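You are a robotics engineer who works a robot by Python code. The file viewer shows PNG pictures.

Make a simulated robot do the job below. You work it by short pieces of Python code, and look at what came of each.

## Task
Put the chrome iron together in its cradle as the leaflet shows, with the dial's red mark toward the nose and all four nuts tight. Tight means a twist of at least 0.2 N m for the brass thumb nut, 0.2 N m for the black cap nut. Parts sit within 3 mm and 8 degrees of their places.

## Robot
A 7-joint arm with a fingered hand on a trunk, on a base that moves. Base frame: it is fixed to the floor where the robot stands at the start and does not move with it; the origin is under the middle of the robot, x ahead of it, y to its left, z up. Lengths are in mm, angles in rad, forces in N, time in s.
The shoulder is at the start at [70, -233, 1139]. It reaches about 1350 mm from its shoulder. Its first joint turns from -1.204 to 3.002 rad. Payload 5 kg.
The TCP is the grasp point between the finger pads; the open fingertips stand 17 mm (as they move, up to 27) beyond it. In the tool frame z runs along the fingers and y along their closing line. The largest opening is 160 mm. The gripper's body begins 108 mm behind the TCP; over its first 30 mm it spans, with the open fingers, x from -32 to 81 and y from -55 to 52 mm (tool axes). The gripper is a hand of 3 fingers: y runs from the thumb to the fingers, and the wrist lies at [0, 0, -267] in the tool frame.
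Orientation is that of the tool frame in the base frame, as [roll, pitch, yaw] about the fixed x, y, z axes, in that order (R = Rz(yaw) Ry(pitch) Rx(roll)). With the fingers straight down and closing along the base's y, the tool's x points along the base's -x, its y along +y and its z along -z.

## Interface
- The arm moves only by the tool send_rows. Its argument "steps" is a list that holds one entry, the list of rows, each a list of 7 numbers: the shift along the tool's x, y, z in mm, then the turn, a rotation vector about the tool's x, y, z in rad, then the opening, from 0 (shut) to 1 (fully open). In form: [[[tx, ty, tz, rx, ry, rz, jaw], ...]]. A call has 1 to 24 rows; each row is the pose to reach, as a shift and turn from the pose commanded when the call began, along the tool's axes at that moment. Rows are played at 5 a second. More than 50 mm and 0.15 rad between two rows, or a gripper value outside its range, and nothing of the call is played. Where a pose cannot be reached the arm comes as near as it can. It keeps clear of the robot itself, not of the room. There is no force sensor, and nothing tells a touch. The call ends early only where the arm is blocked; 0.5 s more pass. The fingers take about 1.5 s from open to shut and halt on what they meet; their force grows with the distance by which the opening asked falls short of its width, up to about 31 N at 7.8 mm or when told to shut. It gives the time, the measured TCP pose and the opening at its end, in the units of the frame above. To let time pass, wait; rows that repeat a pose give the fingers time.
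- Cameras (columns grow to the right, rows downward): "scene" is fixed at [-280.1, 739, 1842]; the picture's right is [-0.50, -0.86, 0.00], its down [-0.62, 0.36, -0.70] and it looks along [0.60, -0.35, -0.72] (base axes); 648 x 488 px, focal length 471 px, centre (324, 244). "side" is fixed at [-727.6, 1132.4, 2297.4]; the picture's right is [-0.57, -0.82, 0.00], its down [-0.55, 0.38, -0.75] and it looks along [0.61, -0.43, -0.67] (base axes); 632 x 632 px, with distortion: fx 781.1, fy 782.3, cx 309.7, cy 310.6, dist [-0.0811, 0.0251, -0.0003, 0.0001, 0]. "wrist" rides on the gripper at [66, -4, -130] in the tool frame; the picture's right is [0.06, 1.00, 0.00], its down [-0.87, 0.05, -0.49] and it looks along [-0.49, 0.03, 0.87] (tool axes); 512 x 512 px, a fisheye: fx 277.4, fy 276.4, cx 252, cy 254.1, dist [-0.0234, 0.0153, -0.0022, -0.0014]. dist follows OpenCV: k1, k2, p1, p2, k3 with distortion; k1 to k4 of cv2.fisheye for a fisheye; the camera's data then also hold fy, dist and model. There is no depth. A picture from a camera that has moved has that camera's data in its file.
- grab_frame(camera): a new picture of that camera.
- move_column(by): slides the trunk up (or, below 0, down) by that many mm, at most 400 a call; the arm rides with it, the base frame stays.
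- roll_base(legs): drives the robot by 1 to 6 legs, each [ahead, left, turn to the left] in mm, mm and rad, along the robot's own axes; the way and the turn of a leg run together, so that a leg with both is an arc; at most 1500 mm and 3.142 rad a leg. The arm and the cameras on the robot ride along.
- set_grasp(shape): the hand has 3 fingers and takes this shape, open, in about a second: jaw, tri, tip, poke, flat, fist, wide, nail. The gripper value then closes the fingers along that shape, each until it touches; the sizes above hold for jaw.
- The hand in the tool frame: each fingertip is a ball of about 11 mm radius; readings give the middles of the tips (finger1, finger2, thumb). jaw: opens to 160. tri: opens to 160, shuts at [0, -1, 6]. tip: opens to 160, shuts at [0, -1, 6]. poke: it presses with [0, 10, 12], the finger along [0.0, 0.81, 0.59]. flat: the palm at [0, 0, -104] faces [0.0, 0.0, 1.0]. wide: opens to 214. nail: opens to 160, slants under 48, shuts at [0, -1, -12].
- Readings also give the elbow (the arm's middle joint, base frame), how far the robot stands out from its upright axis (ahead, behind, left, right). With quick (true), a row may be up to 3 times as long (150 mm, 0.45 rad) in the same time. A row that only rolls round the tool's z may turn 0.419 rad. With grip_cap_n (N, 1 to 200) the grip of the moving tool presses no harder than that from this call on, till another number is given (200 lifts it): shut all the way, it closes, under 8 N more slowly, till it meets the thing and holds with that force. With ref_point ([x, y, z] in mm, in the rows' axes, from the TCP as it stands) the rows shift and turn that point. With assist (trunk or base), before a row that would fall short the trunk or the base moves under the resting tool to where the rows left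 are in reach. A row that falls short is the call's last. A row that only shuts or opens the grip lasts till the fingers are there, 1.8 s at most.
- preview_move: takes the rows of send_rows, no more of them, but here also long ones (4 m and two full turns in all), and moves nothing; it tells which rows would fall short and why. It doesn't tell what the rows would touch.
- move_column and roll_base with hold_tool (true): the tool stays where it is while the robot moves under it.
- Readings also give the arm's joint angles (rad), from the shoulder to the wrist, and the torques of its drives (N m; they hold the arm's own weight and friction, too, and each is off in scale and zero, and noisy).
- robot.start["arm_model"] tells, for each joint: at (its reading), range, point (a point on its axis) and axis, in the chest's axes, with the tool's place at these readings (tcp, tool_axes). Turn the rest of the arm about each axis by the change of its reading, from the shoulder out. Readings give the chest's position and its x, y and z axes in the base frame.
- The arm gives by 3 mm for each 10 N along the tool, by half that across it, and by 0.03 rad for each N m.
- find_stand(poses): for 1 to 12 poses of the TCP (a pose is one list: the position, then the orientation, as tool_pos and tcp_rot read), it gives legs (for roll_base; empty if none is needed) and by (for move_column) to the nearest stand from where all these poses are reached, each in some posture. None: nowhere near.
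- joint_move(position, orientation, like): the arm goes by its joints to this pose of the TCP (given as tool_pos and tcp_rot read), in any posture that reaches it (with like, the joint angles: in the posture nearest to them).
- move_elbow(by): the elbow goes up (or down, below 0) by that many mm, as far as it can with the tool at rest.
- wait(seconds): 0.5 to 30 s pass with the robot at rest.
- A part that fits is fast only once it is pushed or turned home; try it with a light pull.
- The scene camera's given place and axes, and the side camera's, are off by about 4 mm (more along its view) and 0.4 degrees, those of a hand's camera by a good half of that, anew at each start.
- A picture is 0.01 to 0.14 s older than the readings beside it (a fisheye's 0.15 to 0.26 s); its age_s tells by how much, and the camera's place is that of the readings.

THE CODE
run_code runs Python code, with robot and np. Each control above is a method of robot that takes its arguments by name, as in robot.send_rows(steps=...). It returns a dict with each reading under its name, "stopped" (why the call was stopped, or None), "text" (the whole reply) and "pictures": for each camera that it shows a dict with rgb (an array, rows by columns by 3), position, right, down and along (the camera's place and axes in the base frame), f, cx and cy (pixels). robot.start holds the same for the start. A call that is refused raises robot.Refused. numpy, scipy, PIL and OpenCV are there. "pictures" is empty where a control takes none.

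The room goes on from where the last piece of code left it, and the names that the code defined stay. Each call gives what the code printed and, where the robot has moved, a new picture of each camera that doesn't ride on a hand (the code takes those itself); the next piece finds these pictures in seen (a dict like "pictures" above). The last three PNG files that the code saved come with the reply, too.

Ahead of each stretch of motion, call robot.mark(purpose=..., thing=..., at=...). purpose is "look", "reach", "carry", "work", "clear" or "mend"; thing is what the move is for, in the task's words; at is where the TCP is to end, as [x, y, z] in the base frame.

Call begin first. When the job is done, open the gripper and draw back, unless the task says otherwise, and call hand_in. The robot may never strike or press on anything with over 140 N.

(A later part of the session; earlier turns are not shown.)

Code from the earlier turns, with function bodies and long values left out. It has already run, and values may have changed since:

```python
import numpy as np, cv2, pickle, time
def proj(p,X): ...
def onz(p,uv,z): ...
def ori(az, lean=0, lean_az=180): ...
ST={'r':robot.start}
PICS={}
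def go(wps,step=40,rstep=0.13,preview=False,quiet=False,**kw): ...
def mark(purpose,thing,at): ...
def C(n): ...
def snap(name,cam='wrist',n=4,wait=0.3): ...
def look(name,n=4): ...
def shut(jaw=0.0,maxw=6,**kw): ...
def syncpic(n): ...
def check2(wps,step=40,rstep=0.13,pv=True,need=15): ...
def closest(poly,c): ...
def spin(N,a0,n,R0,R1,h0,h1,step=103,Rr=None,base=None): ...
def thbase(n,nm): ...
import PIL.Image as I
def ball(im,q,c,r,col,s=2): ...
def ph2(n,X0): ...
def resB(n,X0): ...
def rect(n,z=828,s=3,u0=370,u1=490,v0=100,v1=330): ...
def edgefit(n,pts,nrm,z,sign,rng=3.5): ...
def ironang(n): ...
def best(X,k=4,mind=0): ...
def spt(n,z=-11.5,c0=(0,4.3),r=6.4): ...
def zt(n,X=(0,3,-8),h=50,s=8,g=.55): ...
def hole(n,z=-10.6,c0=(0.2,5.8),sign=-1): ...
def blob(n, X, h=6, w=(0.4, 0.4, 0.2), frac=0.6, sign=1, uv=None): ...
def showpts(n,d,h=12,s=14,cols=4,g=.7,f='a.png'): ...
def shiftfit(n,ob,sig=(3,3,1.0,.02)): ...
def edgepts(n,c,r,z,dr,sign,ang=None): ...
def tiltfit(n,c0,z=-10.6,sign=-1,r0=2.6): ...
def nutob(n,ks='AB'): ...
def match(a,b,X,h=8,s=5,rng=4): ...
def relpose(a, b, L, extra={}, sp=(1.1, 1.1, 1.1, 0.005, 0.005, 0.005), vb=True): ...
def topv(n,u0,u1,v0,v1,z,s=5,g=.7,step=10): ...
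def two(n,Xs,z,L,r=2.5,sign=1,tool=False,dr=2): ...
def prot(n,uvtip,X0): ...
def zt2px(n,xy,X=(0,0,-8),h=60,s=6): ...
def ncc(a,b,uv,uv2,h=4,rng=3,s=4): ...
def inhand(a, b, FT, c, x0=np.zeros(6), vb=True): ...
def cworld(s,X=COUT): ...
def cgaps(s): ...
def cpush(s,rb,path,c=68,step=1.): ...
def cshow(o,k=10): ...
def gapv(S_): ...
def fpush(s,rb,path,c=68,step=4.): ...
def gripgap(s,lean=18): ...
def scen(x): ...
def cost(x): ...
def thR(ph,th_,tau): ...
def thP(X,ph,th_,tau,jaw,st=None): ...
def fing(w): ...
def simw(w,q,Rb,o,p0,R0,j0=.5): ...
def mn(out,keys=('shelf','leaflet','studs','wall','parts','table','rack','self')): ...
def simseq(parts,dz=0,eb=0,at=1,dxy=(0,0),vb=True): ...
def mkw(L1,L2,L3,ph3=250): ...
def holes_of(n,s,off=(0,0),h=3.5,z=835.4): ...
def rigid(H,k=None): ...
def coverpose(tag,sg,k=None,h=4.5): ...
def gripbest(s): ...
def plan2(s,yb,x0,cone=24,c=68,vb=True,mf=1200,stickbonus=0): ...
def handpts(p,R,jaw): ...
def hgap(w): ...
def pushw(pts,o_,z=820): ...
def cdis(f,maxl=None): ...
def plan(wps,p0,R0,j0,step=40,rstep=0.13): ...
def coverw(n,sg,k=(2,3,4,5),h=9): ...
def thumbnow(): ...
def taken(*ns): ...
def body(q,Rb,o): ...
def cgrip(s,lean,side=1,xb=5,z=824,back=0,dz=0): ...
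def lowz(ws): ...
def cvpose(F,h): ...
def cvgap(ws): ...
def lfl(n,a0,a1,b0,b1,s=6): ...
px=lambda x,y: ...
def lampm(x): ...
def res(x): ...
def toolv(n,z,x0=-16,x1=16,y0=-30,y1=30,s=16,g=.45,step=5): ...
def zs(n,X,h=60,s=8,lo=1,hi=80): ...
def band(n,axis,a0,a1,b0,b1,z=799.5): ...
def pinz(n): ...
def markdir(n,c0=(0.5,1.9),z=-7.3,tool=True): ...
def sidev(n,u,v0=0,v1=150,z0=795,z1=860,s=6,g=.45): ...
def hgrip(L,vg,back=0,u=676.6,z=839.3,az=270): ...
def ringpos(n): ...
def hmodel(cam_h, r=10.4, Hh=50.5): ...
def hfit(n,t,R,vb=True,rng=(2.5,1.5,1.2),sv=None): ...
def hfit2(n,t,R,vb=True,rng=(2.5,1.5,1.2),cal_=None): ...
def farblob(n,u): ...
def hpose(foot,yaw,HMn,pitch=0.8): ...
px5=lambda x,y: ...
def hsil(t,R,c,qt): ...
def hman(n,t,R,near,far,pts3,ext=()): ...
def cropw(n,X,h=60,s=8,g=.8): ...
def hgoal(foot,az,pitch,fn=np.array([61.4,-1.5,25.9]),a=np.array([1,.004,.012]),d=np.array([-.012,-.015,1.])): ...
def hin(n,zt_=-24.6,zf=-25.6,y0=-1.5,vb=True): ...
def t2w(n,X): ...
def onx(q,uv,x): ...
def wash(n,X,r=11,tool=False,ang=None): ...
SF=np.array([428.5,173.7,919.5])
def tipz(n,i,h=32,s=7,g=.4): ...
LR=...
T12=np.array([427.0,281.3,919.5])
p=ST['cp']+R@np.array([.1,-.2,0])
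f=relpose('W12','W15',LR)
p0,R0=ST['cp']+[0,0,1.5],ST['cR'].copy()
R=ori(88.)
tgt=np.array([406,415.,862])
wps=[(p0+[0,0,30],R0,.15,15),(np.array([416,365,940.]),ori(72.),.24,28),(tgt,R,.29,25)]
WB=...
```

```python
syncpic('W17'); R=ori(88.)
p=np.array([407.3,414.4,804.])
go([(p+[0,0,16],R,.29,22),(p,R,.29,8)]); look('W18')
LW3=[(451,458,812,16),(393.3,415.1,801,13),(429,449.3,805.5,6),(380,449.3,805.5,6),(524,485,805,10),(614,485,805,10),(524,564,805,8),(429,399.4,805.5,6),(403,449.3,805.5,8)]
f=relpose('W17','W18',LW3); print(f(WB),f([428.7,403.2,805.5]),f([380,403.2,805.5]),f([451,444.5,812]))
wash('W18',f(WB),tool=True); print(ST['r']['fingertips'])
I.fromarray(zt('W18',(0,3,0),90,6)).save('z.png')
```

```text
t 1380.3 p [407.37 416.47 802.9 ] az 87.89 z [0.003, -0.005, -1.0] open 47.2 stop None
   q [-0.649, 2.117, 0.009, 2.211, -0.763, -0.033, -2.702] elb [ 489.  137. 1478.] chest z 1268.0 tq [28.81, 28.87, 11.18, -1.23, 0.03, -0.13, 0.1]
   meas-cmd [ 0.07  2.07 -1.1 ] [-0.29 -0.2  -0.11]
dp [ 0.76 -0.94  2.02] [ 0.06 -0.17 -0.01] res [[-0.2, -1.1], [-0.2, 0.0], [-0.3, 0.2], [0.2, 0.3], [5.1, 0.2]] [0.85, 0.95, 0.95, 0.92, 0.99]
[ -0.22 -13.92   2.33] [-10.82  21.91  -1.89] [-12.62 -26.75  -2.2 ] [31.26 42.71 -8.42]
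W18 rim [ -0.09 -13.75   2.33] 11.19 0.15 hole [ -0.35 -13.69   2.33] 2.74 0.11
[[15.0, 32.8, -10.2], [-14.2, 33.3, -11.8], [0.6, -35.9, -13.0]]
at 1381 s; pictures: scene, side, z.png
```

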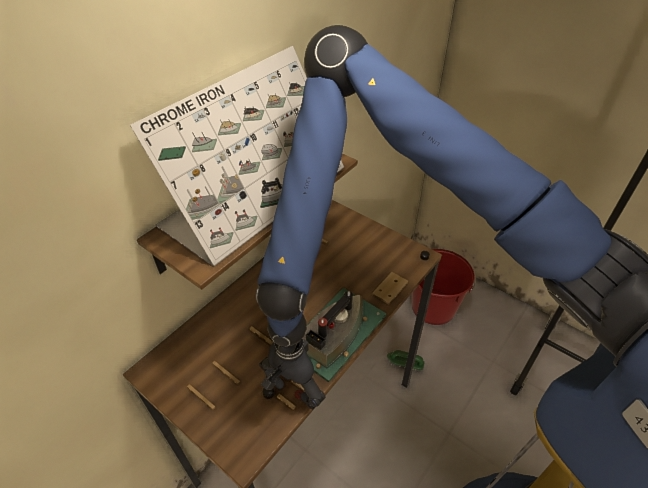

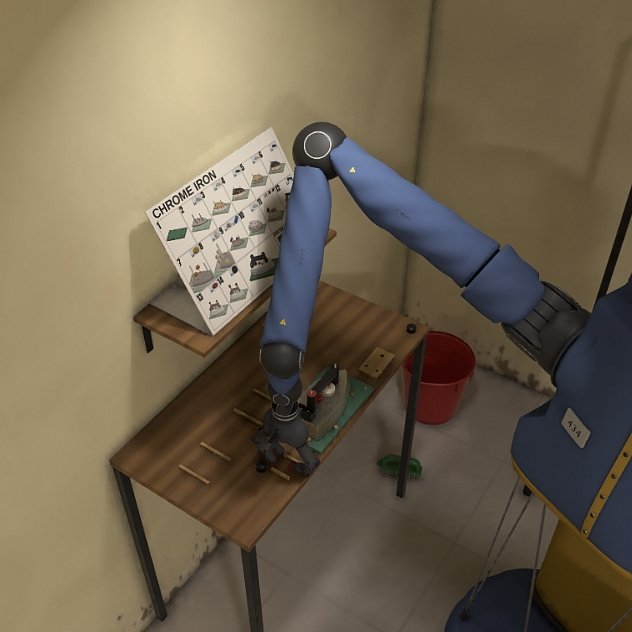

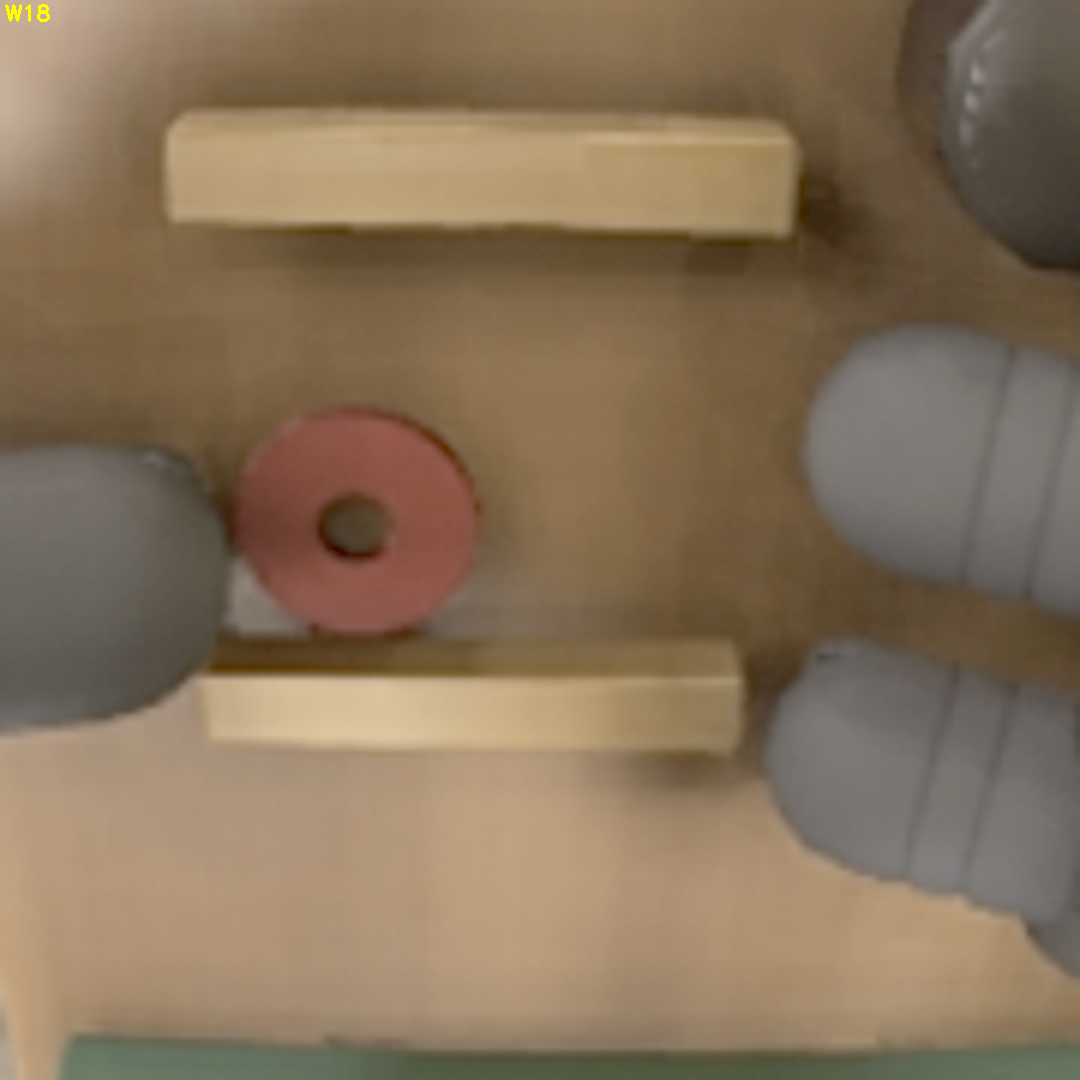

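```python
R=ST['cR']; p=ST['cp']+[0,0,-4.2]
go([(p,R,.29,4)]+[(p+[5*k,.15*k,0],R,.29-.026*k,6) for k in range(1,6)]); look('W19')
print(ST['r']['opening'],ST['r']['fingertips'])
f=relpose('W17','W19',[l for l in LW3 if l[0]!=393.3]); print(f([430,415,799.5]),f([428.7,403.2,805.5]),f([451,444.5,812]))
I.fromarray(zt('W19',(0,3,0),90,6)).save('z.png')
```

```text
t 1382.6 p [430.69 413.54 798.7 ] az 87.89 z [0.003, -0.005, -1.0] open 27.5 stop None
   q [-0.642, 2.103, -0.014, 2.162, -0.757, -0.009, -2.752] elb [ 488.  133. 1474.] chest z 1268.0 tq [28.05, 30.82, 12.18, -2.03, 0.02, -0.1, 0.23]
   meas-cmd [-1.61 -1.61 -1.1 ] [-0.29 -0.2  -0.11]
25.3 [[15.0, 22.5, -11.9], [-14.2, 22.6, -12.7], [0.6, -24.6, -12.4]]
dp [1.05 0.34 0.29] [-0.   -0.09 -0.17] res [[-0.1, -0.1], [0.1, 0.3], [-0.0, -0.2], [0.0, 0.0]] [0.77, 0.96, 0.87, 0.95]
[ 1.02 -1.69 -0.32] [-10.86  -2.49  -6.27] [ 31.26  18.19 -12.87]
at 1383 s; pictures: scene, side, z.png
```

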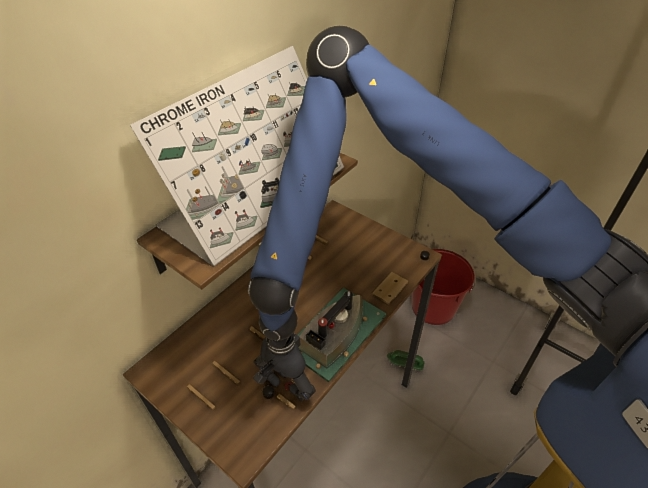

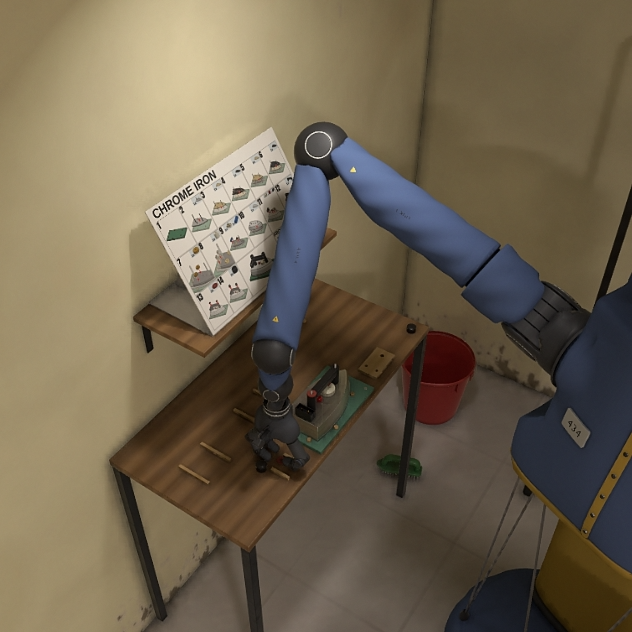

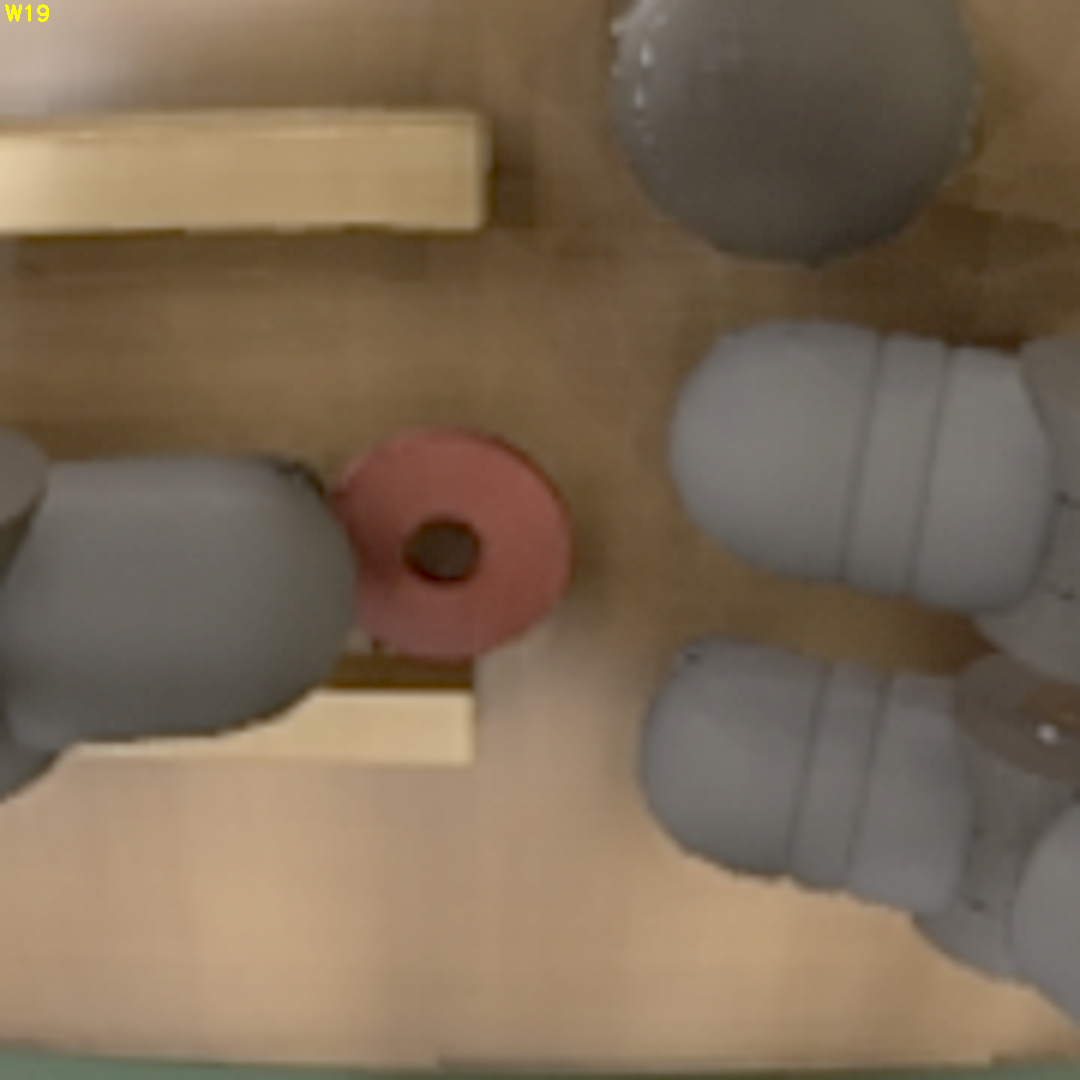

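```python
wash('W19',(0,-6,-.8),tool=True)
R=ST['cR']; p=ST['cp']+[0,0,-1.3]
go([(p,R,.16,4)]); print(ST['r']['fingertips'])
shut(0.,grip_cap_n=5); snap('W20',wait=0)
wash('W20',(0,1,-.5),tool=True)
I.fromarray(np.hstack([zt('W9',(0,3,-3),55,7),zt('W20',(0,3,-3),55,7)])).save('z.png')
```

```text
W19 rim [-0.39 -5.5  -0.8 ] 11.2 0.13 hole [-0.81 -5.75 -0.8 ] 2.68 0.09
t 1383.6 p [430.46 414.06 798.8 ] az 87.89 z [0.003, -0.003, -1.0] open 25.3 stop None
   q [-0.644, 2.105, -0.012, 2.162, -0.757, -0.01, -2.751] elb [ 488.  134. 1474.] chest z 1268.0 tq [27.56, 30.33, 11.51, -2.03, 0.23, -0.12, 0.14]
   meas-cmd [-1.84 -1.09  0.3 ] [-0.18 -0.2  -0.11]
[[15.0, 22.5, -11.9], [-14.2, 22.6, -12.7], [0.6, -24.6, -12.4]]
   shut [9.0, 8.0, 6.6, 6.6] [[15.0, 13.7, -10.7], [-15.1, 13.2, -11.1], [0.6, -17.2, -13.0]] tq [27.72, 29.28, 10.99, -2.42, -0.07, -0.21, 0.14]
W20 rim [-0.04  1.49 -0.5 ] 11.25 0.16 hole [-0.37  0.85 -0.5 ] 2.67 0.07
at 1386 s; pictures: scene, side, z.png
```

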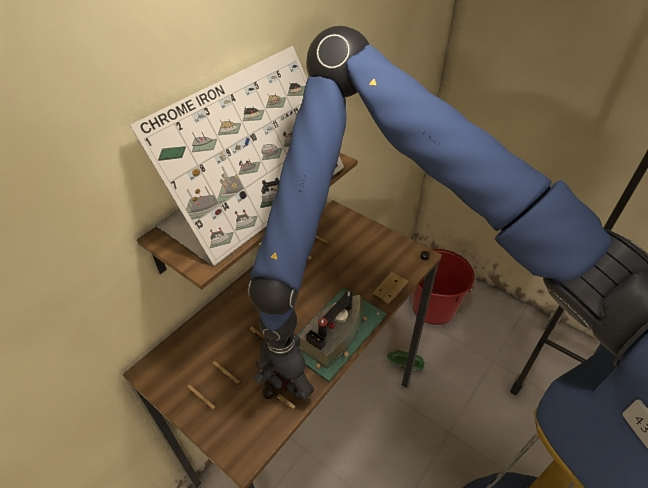

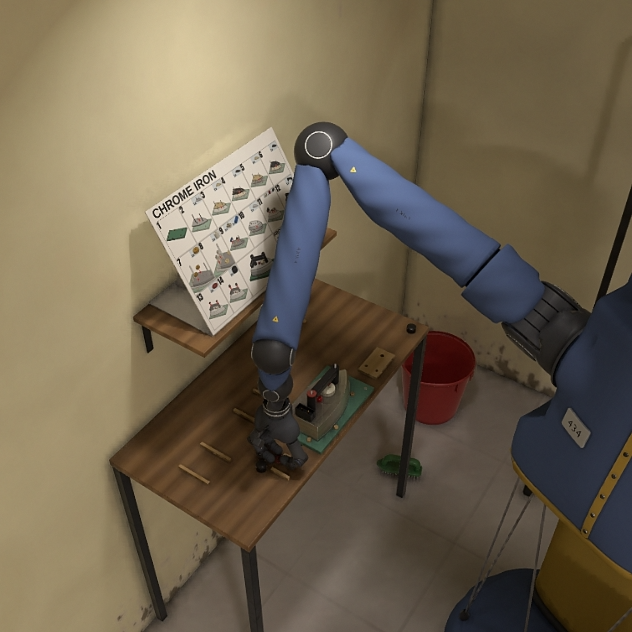

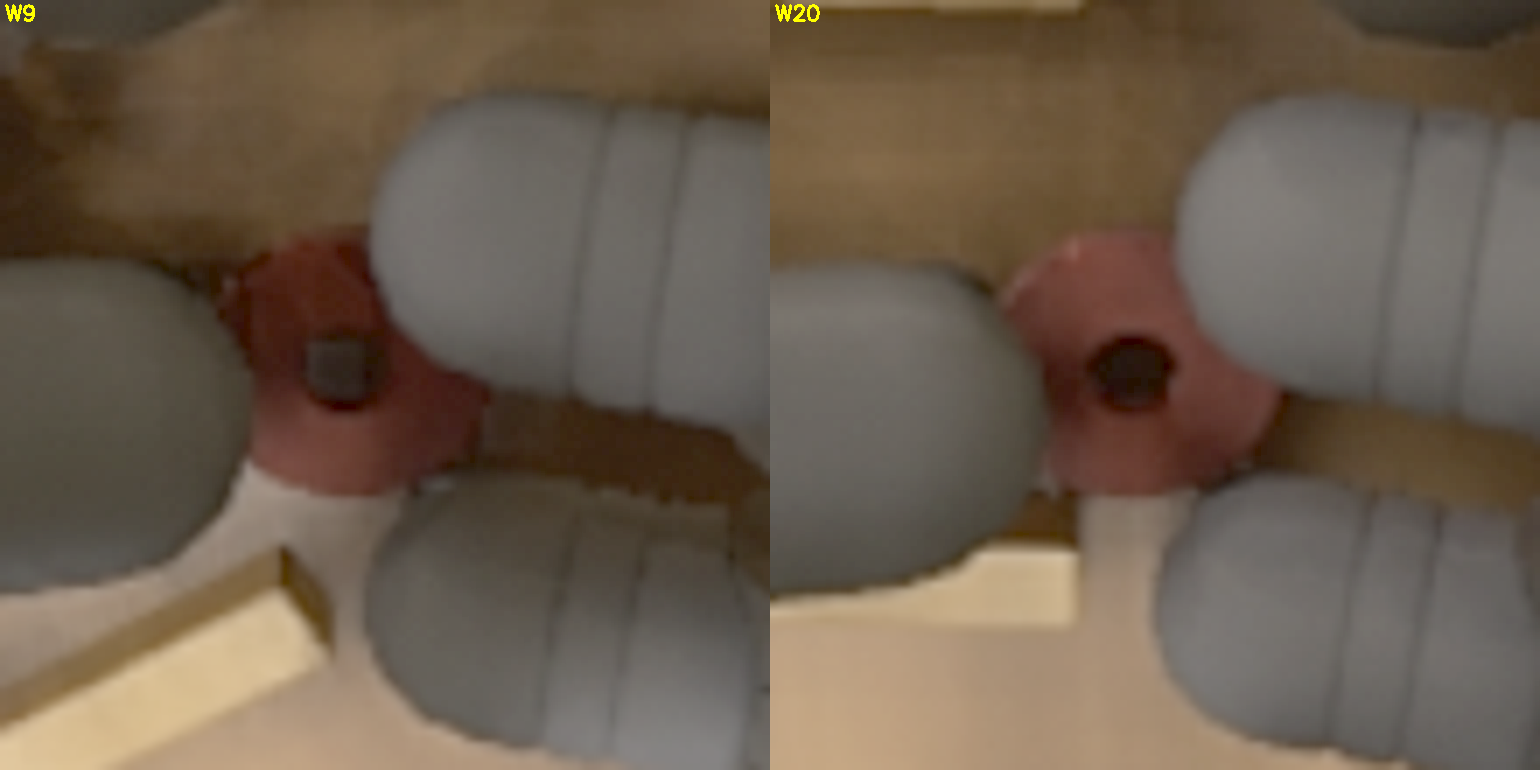

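```python
mark('carry','red washer',[428.5,173.7,909])
R=ST['cR']; p=ST['cp'].copy()
go([(p+[0,0,4],R,0.,4),(p+[0,0,16],R,0.,6)]); snap('W21',wait=0); print(ST['r']['opening'],ST['r']['fingertips'])
wash('W21',(0,1,-.5),tool=True)
I.fromarray(np.hstack([zt('W20',(0,3,-3),55,7),zt('W21',(0,3,-3),55,7)])).save('z.png')
```

```text
t 1386.9 p [431.24 416.33 814.7 ] az 87.89 z [0.003, -0.003, -1.0] open 6.4 stop None
   q [-0.6, 2.108, -0.026, 2.173, -0.773, 0.01, -2.747] elb [ 485.  127. 1484.] chest z 1268.0 tq [27.91, 31.97, 11.53, -2.13, -0.13, -0.01, 0.16]
   meas-cmd [-1.06  1.18  0.2 ] [-0.18 -0.2  -0.11]
6.4 [[15.0, 12.7, -11.8], [-15.1, 13.2, -11.1], [-0.7, -17.1, -11.6]]
W21 rim [-0.09  0.88 -0.5 ] 11.09 0.16 hole [-0.14  0.66 -0.5 ] 2.5 0.11
at 1387 s; pictures: scene, side, z.png
```

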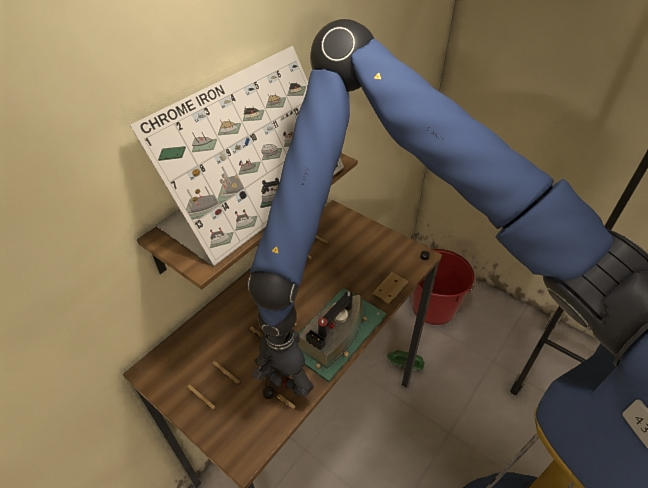

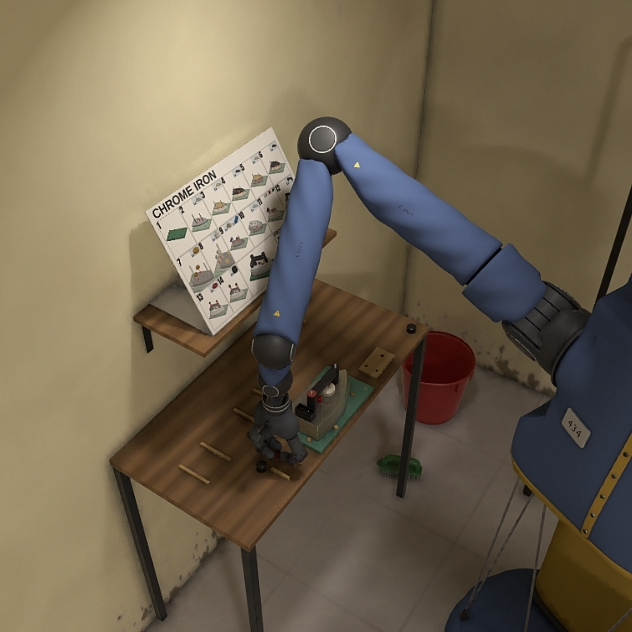

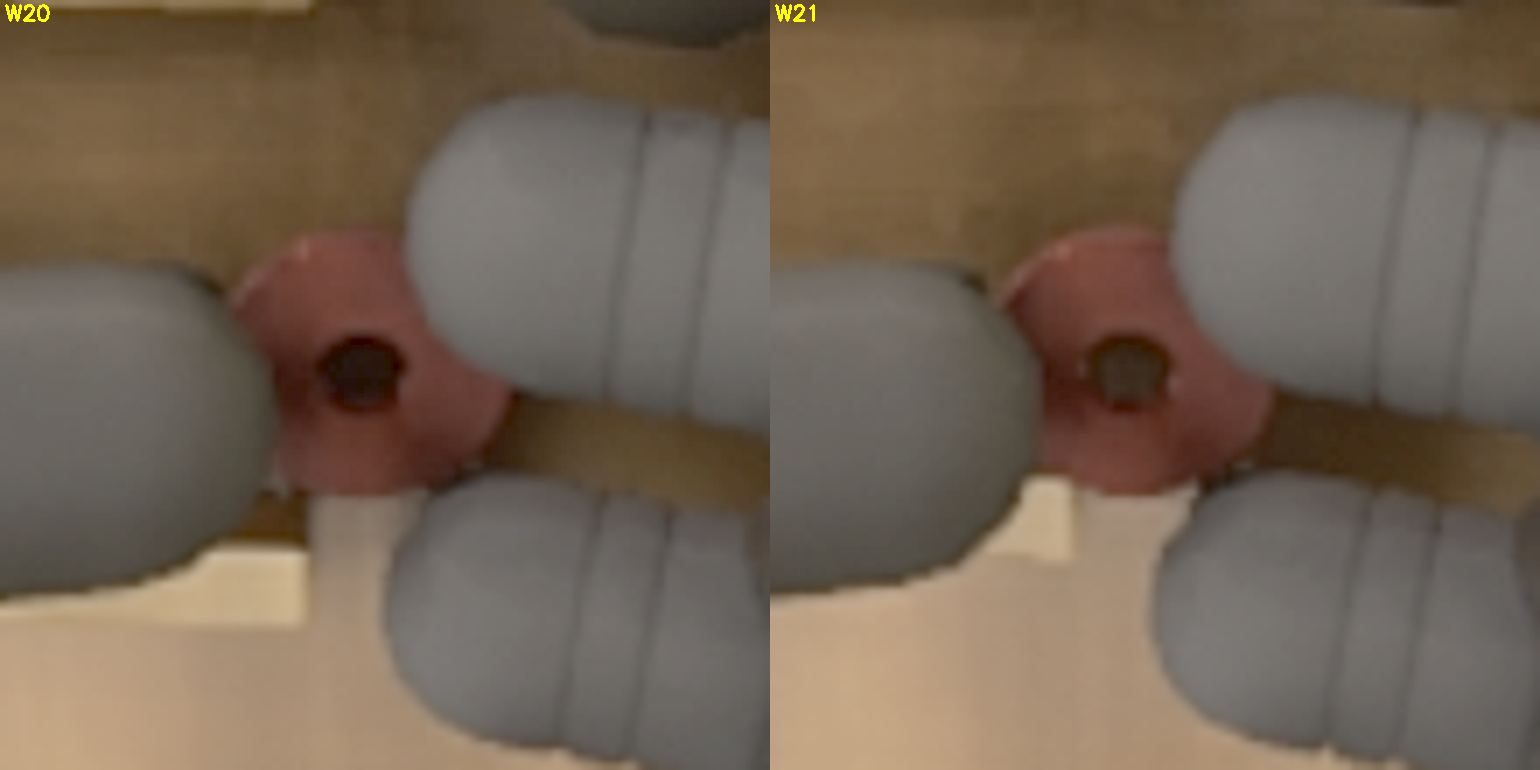

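```python
R=ori(55.); p=ST['cp'].copy()
tgt=SF+[0,0,38]-R@np.array([0,-4,0])
wps=[(p+[0,0,25],ori(86.),0.,10),(np.array([432,410,885.]),ori(78.),0.,16),(np.array([432,368,945.]),ori(66.),0.,18),(np.array([432,280,958.]),ori(58.),0.,20),(tgt,R,0.,18)]
if check2(wps):
    go(wps); look('W22')
    print(ST['r']['opening'],ST['r']['fingertips'])
    wash('W22',(0,.8,-.5),tool=True)
    I.fromarray(np.hstack([zt('W21',(6,0,-3),55,7),zt('W22',(6,0,-3),55,7)])).save('z.png')
    I.fromarray(PICS['W22']['rgb'].astype(np.uint8)).resize((1024,1024),I.BICUBIC).save('w.png')
    I.fromarray(np.hstack([topv('W22',414,442,160,188,919.5,s=26,g=.7,step=2),topv('W22',414,442,160,188,907,s=26,g=.6,step=2)])).save('t.png')
```

```text
sim q [ 0.34  2.32 -0.93  2.39 -0.76  0.18 -2.53] elb [ 324. -121. 1613.] err 0.0 {'shelf': 69, 'leaflet': 74} margin 0.12 j4
23 rows: every row is in reach
t 1392.0 p [430.31 172.25 959.7 ] az 54.95 z [0.0, -0.0, -1.0] open 6.9 stop None
   q [0.342, 2.32, -0.923, 2.4, -0.77, 0.171, -2.517] elb [ 322. -121. 1616.] chest z 1268.3 tq [3.79, 35.31, 10.41, -5.7, 0.03, -0.07, 0.05]
   meas-cmd [-1.47  0.84  2.2 ] [-0.02 -0.03 -0.05]
6.9 [[15.7, 13.7, -10.7], [-14.7, 14.1, -11.3], [0.0, -17.7, -12.8]]
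W22 rim [ 0.2  1.2 -0.5] 11.24 0.07 hole [ 0.42  1.07 -0.5 ] 3.02 0.14
at 1392 s; pictures: scene, side, z.png, w.png, t.png
```

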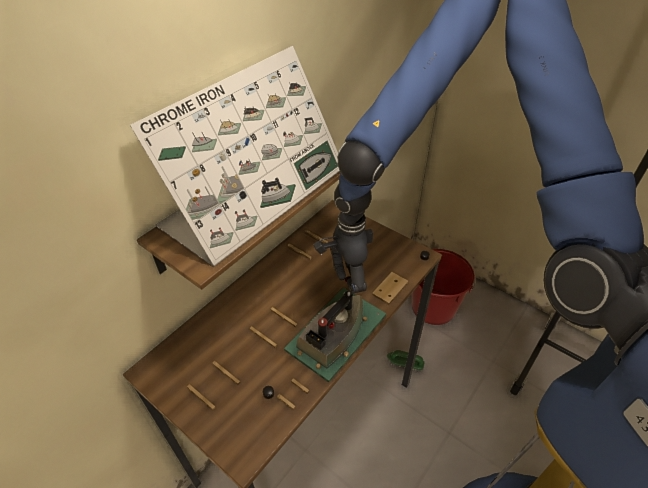

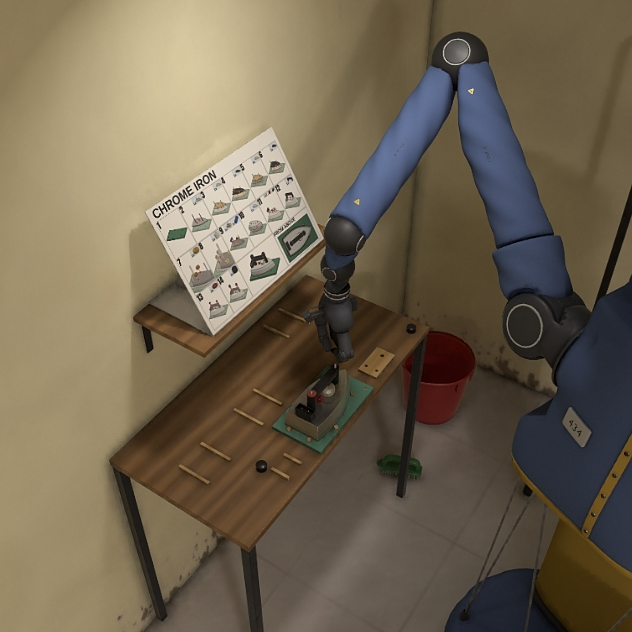

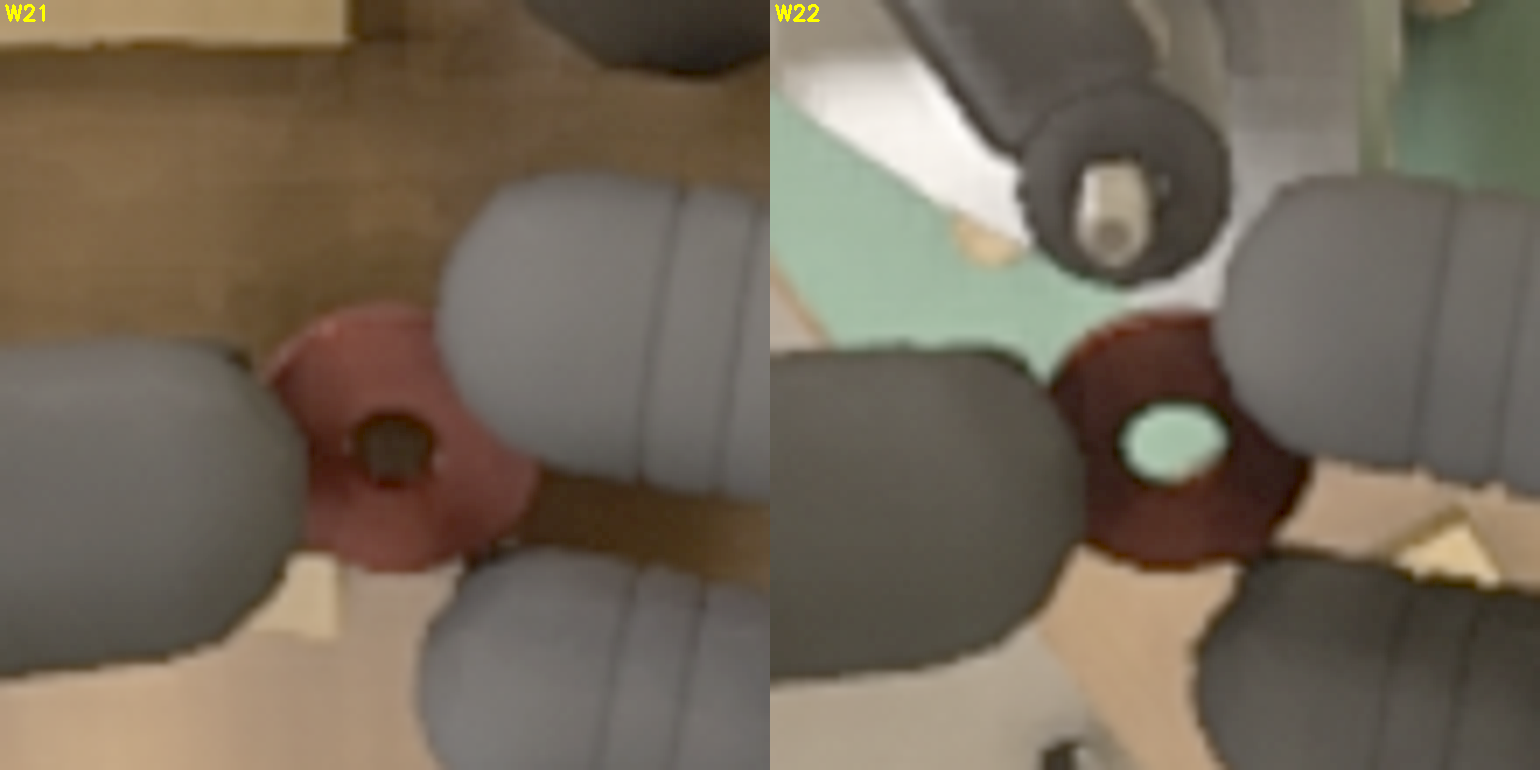

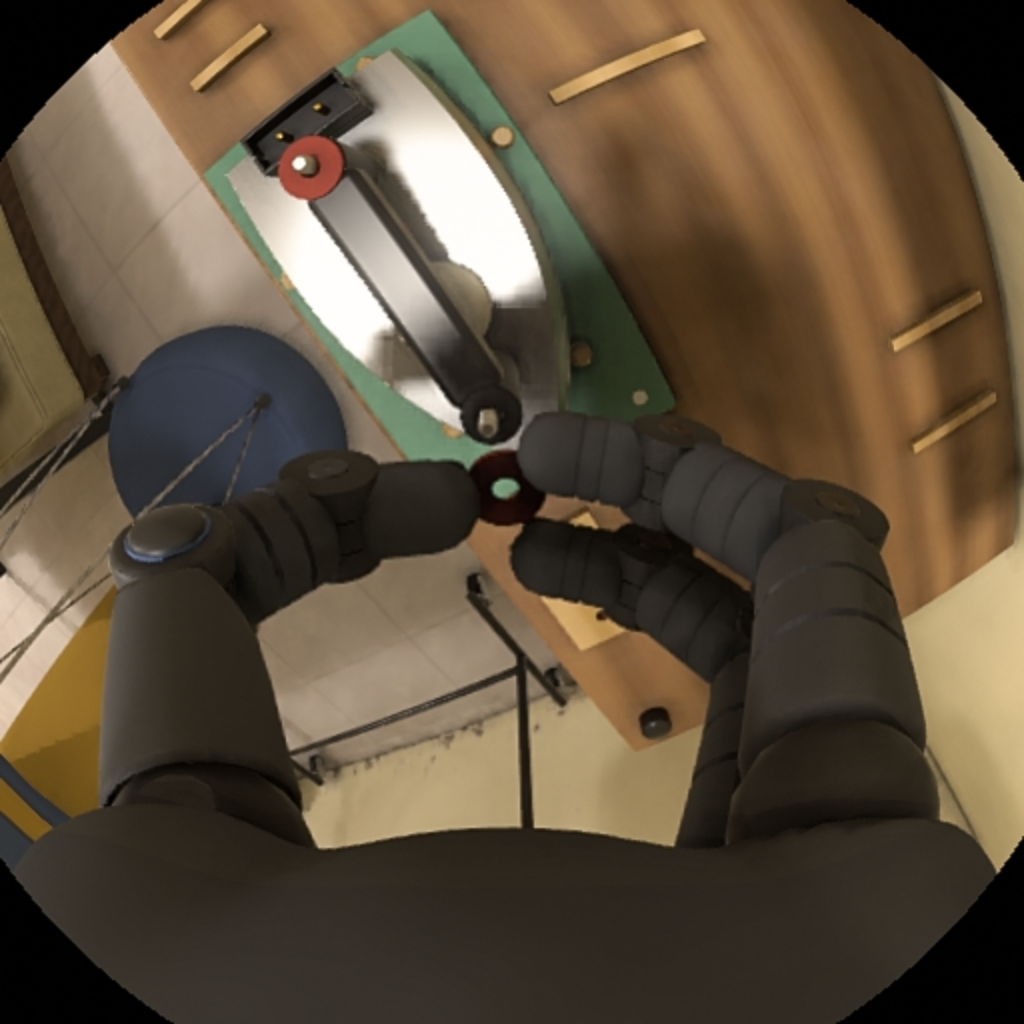

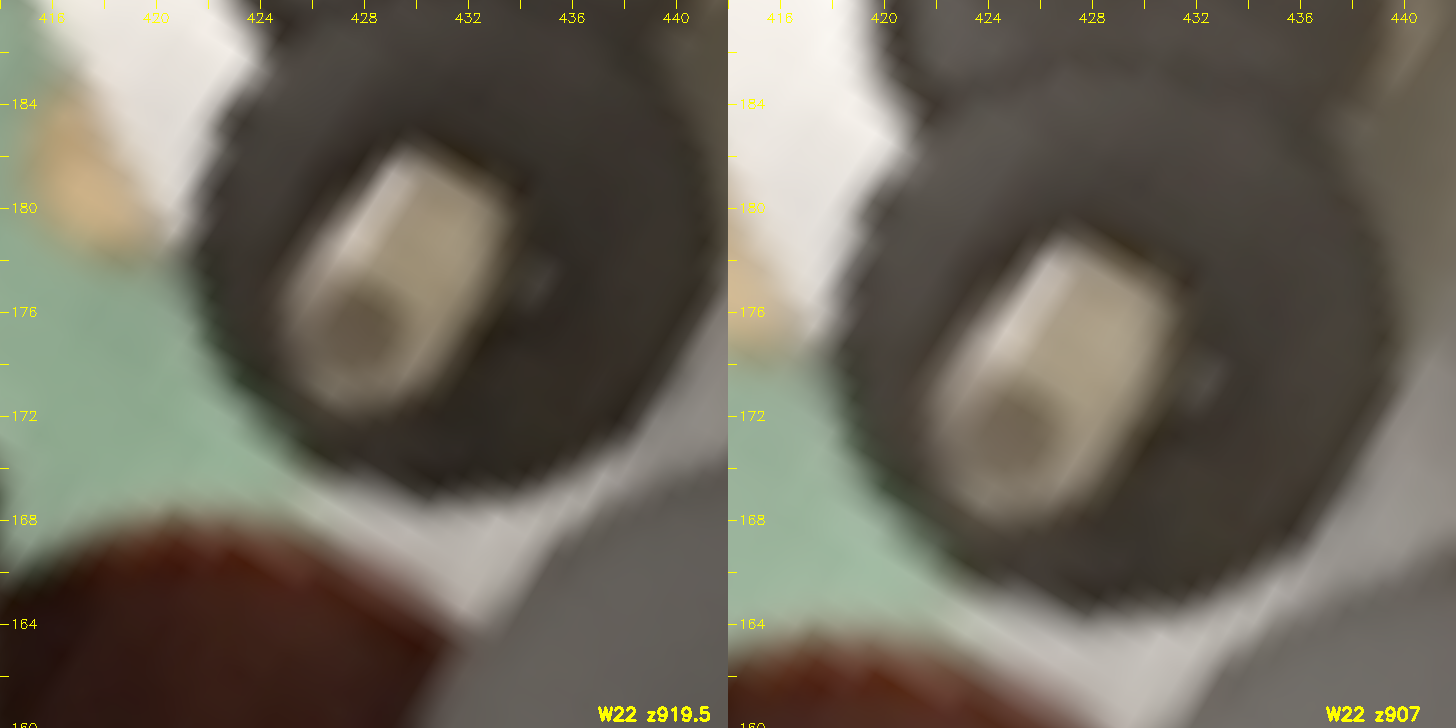

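```python
LF=[(524,353,805,7),(614,353,805,8),(428,449.3,805.5,6),(380,449.3,805.5,6),(428,399.4,805.5,6),(380,399.4,805.5,6),(499,348,810,6),(357,348,810,6),(490,267,815,6),(465.3,152,814.4,7),(482,113.7,810,6),(499,99,810,6),(524,273,805,7),(614,273,805,8)]
f=relpose('W12','W22',LF); print(t2w('W22',f(T12)))
zt22=t2w('W22',f(T12))[2]
uv=np.ravel(proj(C('W22'),np.array([427.6,175.2,919.5]))); T22=np.ravel(onz(C('W22'),uv,zt22)); print(T22)
syncpic('W22'); R=ST['cR']; hl=np.array([0,1.1,1.])
p=T22+[0,0,2.5]-R@hl
go([(p+[0,0,10],R,0.,14),(p,R,0.,5)]); look('W23')
print(ST['r']['opening'],ST['r']['fingertips'])
LF2=LF+[(427.5,281,908.5,13),(385,-150,812,16)]
f=relpose('W22','W23',LF2); print(f(T22))
I.fromarray(np.hstack([toolv('W23',.25,-14,14,-14,14,s=26,g=.6,step=2),toolv('W23',3.5,-14,14,-14,14,s=26,g=.6,step=2)])).save('t.png')
```

```text
dp [-0.04 -0.05 -0.11] [-0.07  0.16 -0.03] res [[0.3, -0.0], [-0.1, -0.1], [0.6, -0.3], [0.0, -0.7], [-0.9, 1.4], [0.9, -0.0], [-0.4, 0.5], [-0.3, -0.1]] [0.97, 0.94, 0.93, 0.87, 0.69, 0.79, 0.85, 0.96]
[427.1  281.4  919.73]
[427.65 175.27 919.73]
t 1393.6 p [427.97 175.62 920.6 ] az 54.95 z [0.0, -0.003, -1.0] open 6.9 stop None
   q [0.316, 2.251, -0.944, 2.398, -0.763, 0.093, -2.508] elb [ 349. -116. 1587.] chest z 1268.3 tq [4.85, 37.49, 9.96, -2.9, 0.03, -0.25, 0.25]
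   meas-cmd [ 1.22 -0.29 -2.63] [0. 0. 0.]
6.9 [[15.7, 13.7, -10.7], [-14.7, 14.1, -11.3], [0.0, -17.7, -12.8]]
dp [-1.48  0.52  1.97] [-0.03  0.03  0.06] res [[0.2, -0.1], [0.1, -0.1], [-0.4, 0.2], [-0.1, 0.1], [0.5, -0.2], [-0.1, 0.0], [0.0, 0.1], [-0.2, -0.0], [-0.0, -0.0]] [0.99, 0.99, 0.99, 0.98, 0.92, 0.98, 0.99, 0.89, 0.97]
[0.11 1.61 3.04]
at 1394 s; pictures: scene, side, t.png
```

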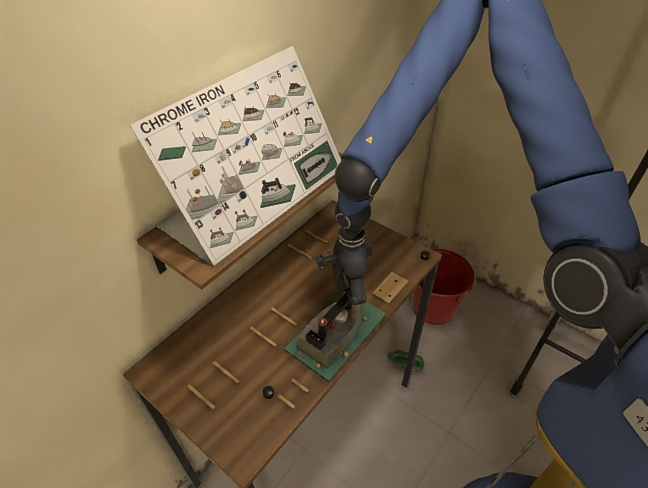

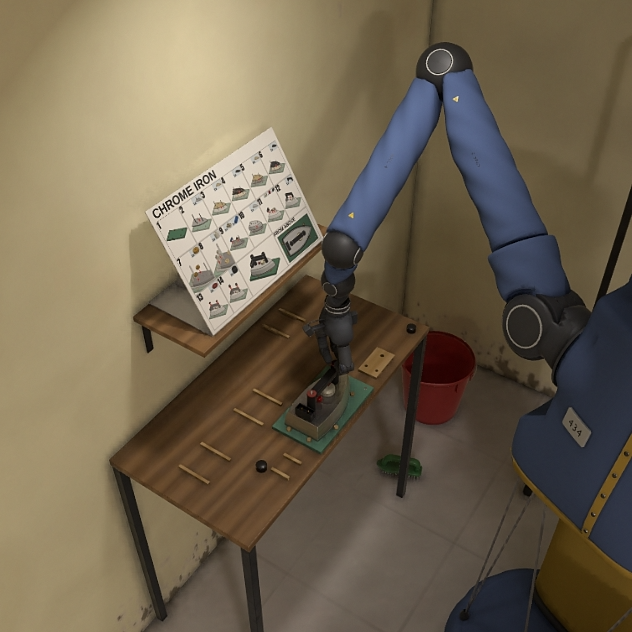

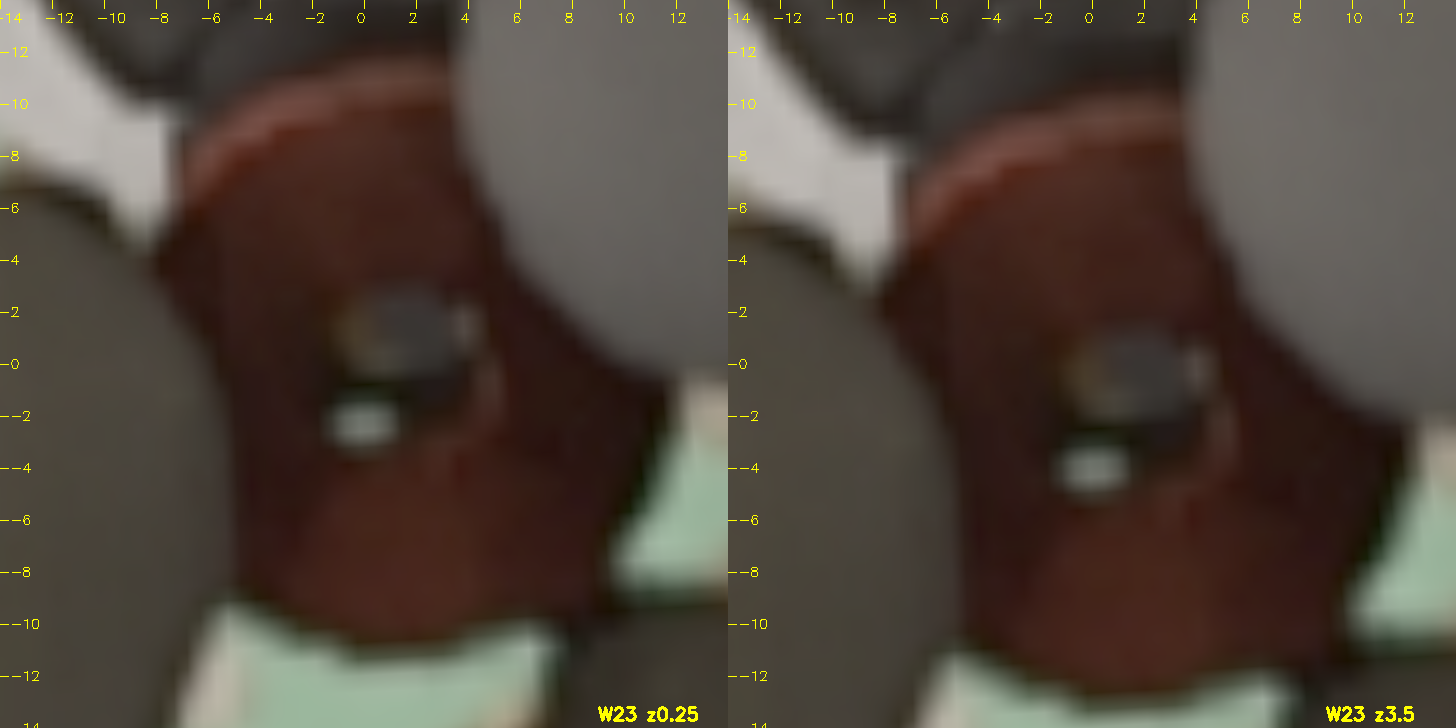

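```python
R=ST['cR']; p=ST['cp']+R@np.array([.1,.4,0])
go([(p+[0,0,-1],R,0.,2),(p+[0,0,-6],R,0.,2.5)],quiet=True); snap('W24',wait=0)
f=relpose('W22','W24',LF2); tt=f(T22); print(tt,ST['r']['opening'],ST['r']['fingertips'])
I.fromarray(np.hstack([toolv('W23',.25,-14,14,-14,14,s=26,g=.6,step=2),toolv('W24',.25,-14,14,-14,14,s=26,g=.6,step=2)])).save('t.png')
```

```text
dp [-1.37  1.12  0.82] [-0.04  0.1   0.03] res [[0.2, -0.1], [0.3, -0.1], [-0.3, 0.3], [-0.2, -0.0], [-0.2, 0.2], [0.1, -0.1], [0.0, 0.1], [-0.1, -0.1], [0.2, -0.1]] [0.95, 1.0, 0.99, 0.98, 0.94, 0.98, 0.99, 0.87, 0.95]
[-0.36  1.02 -3.11] 7.1 [[14.8, 13.1, -10.9], [-14.5, 13.1, -11.2], [0.0, -17.7, -12.8]]
at 1395 s; pictures: scene, side, t.png
```

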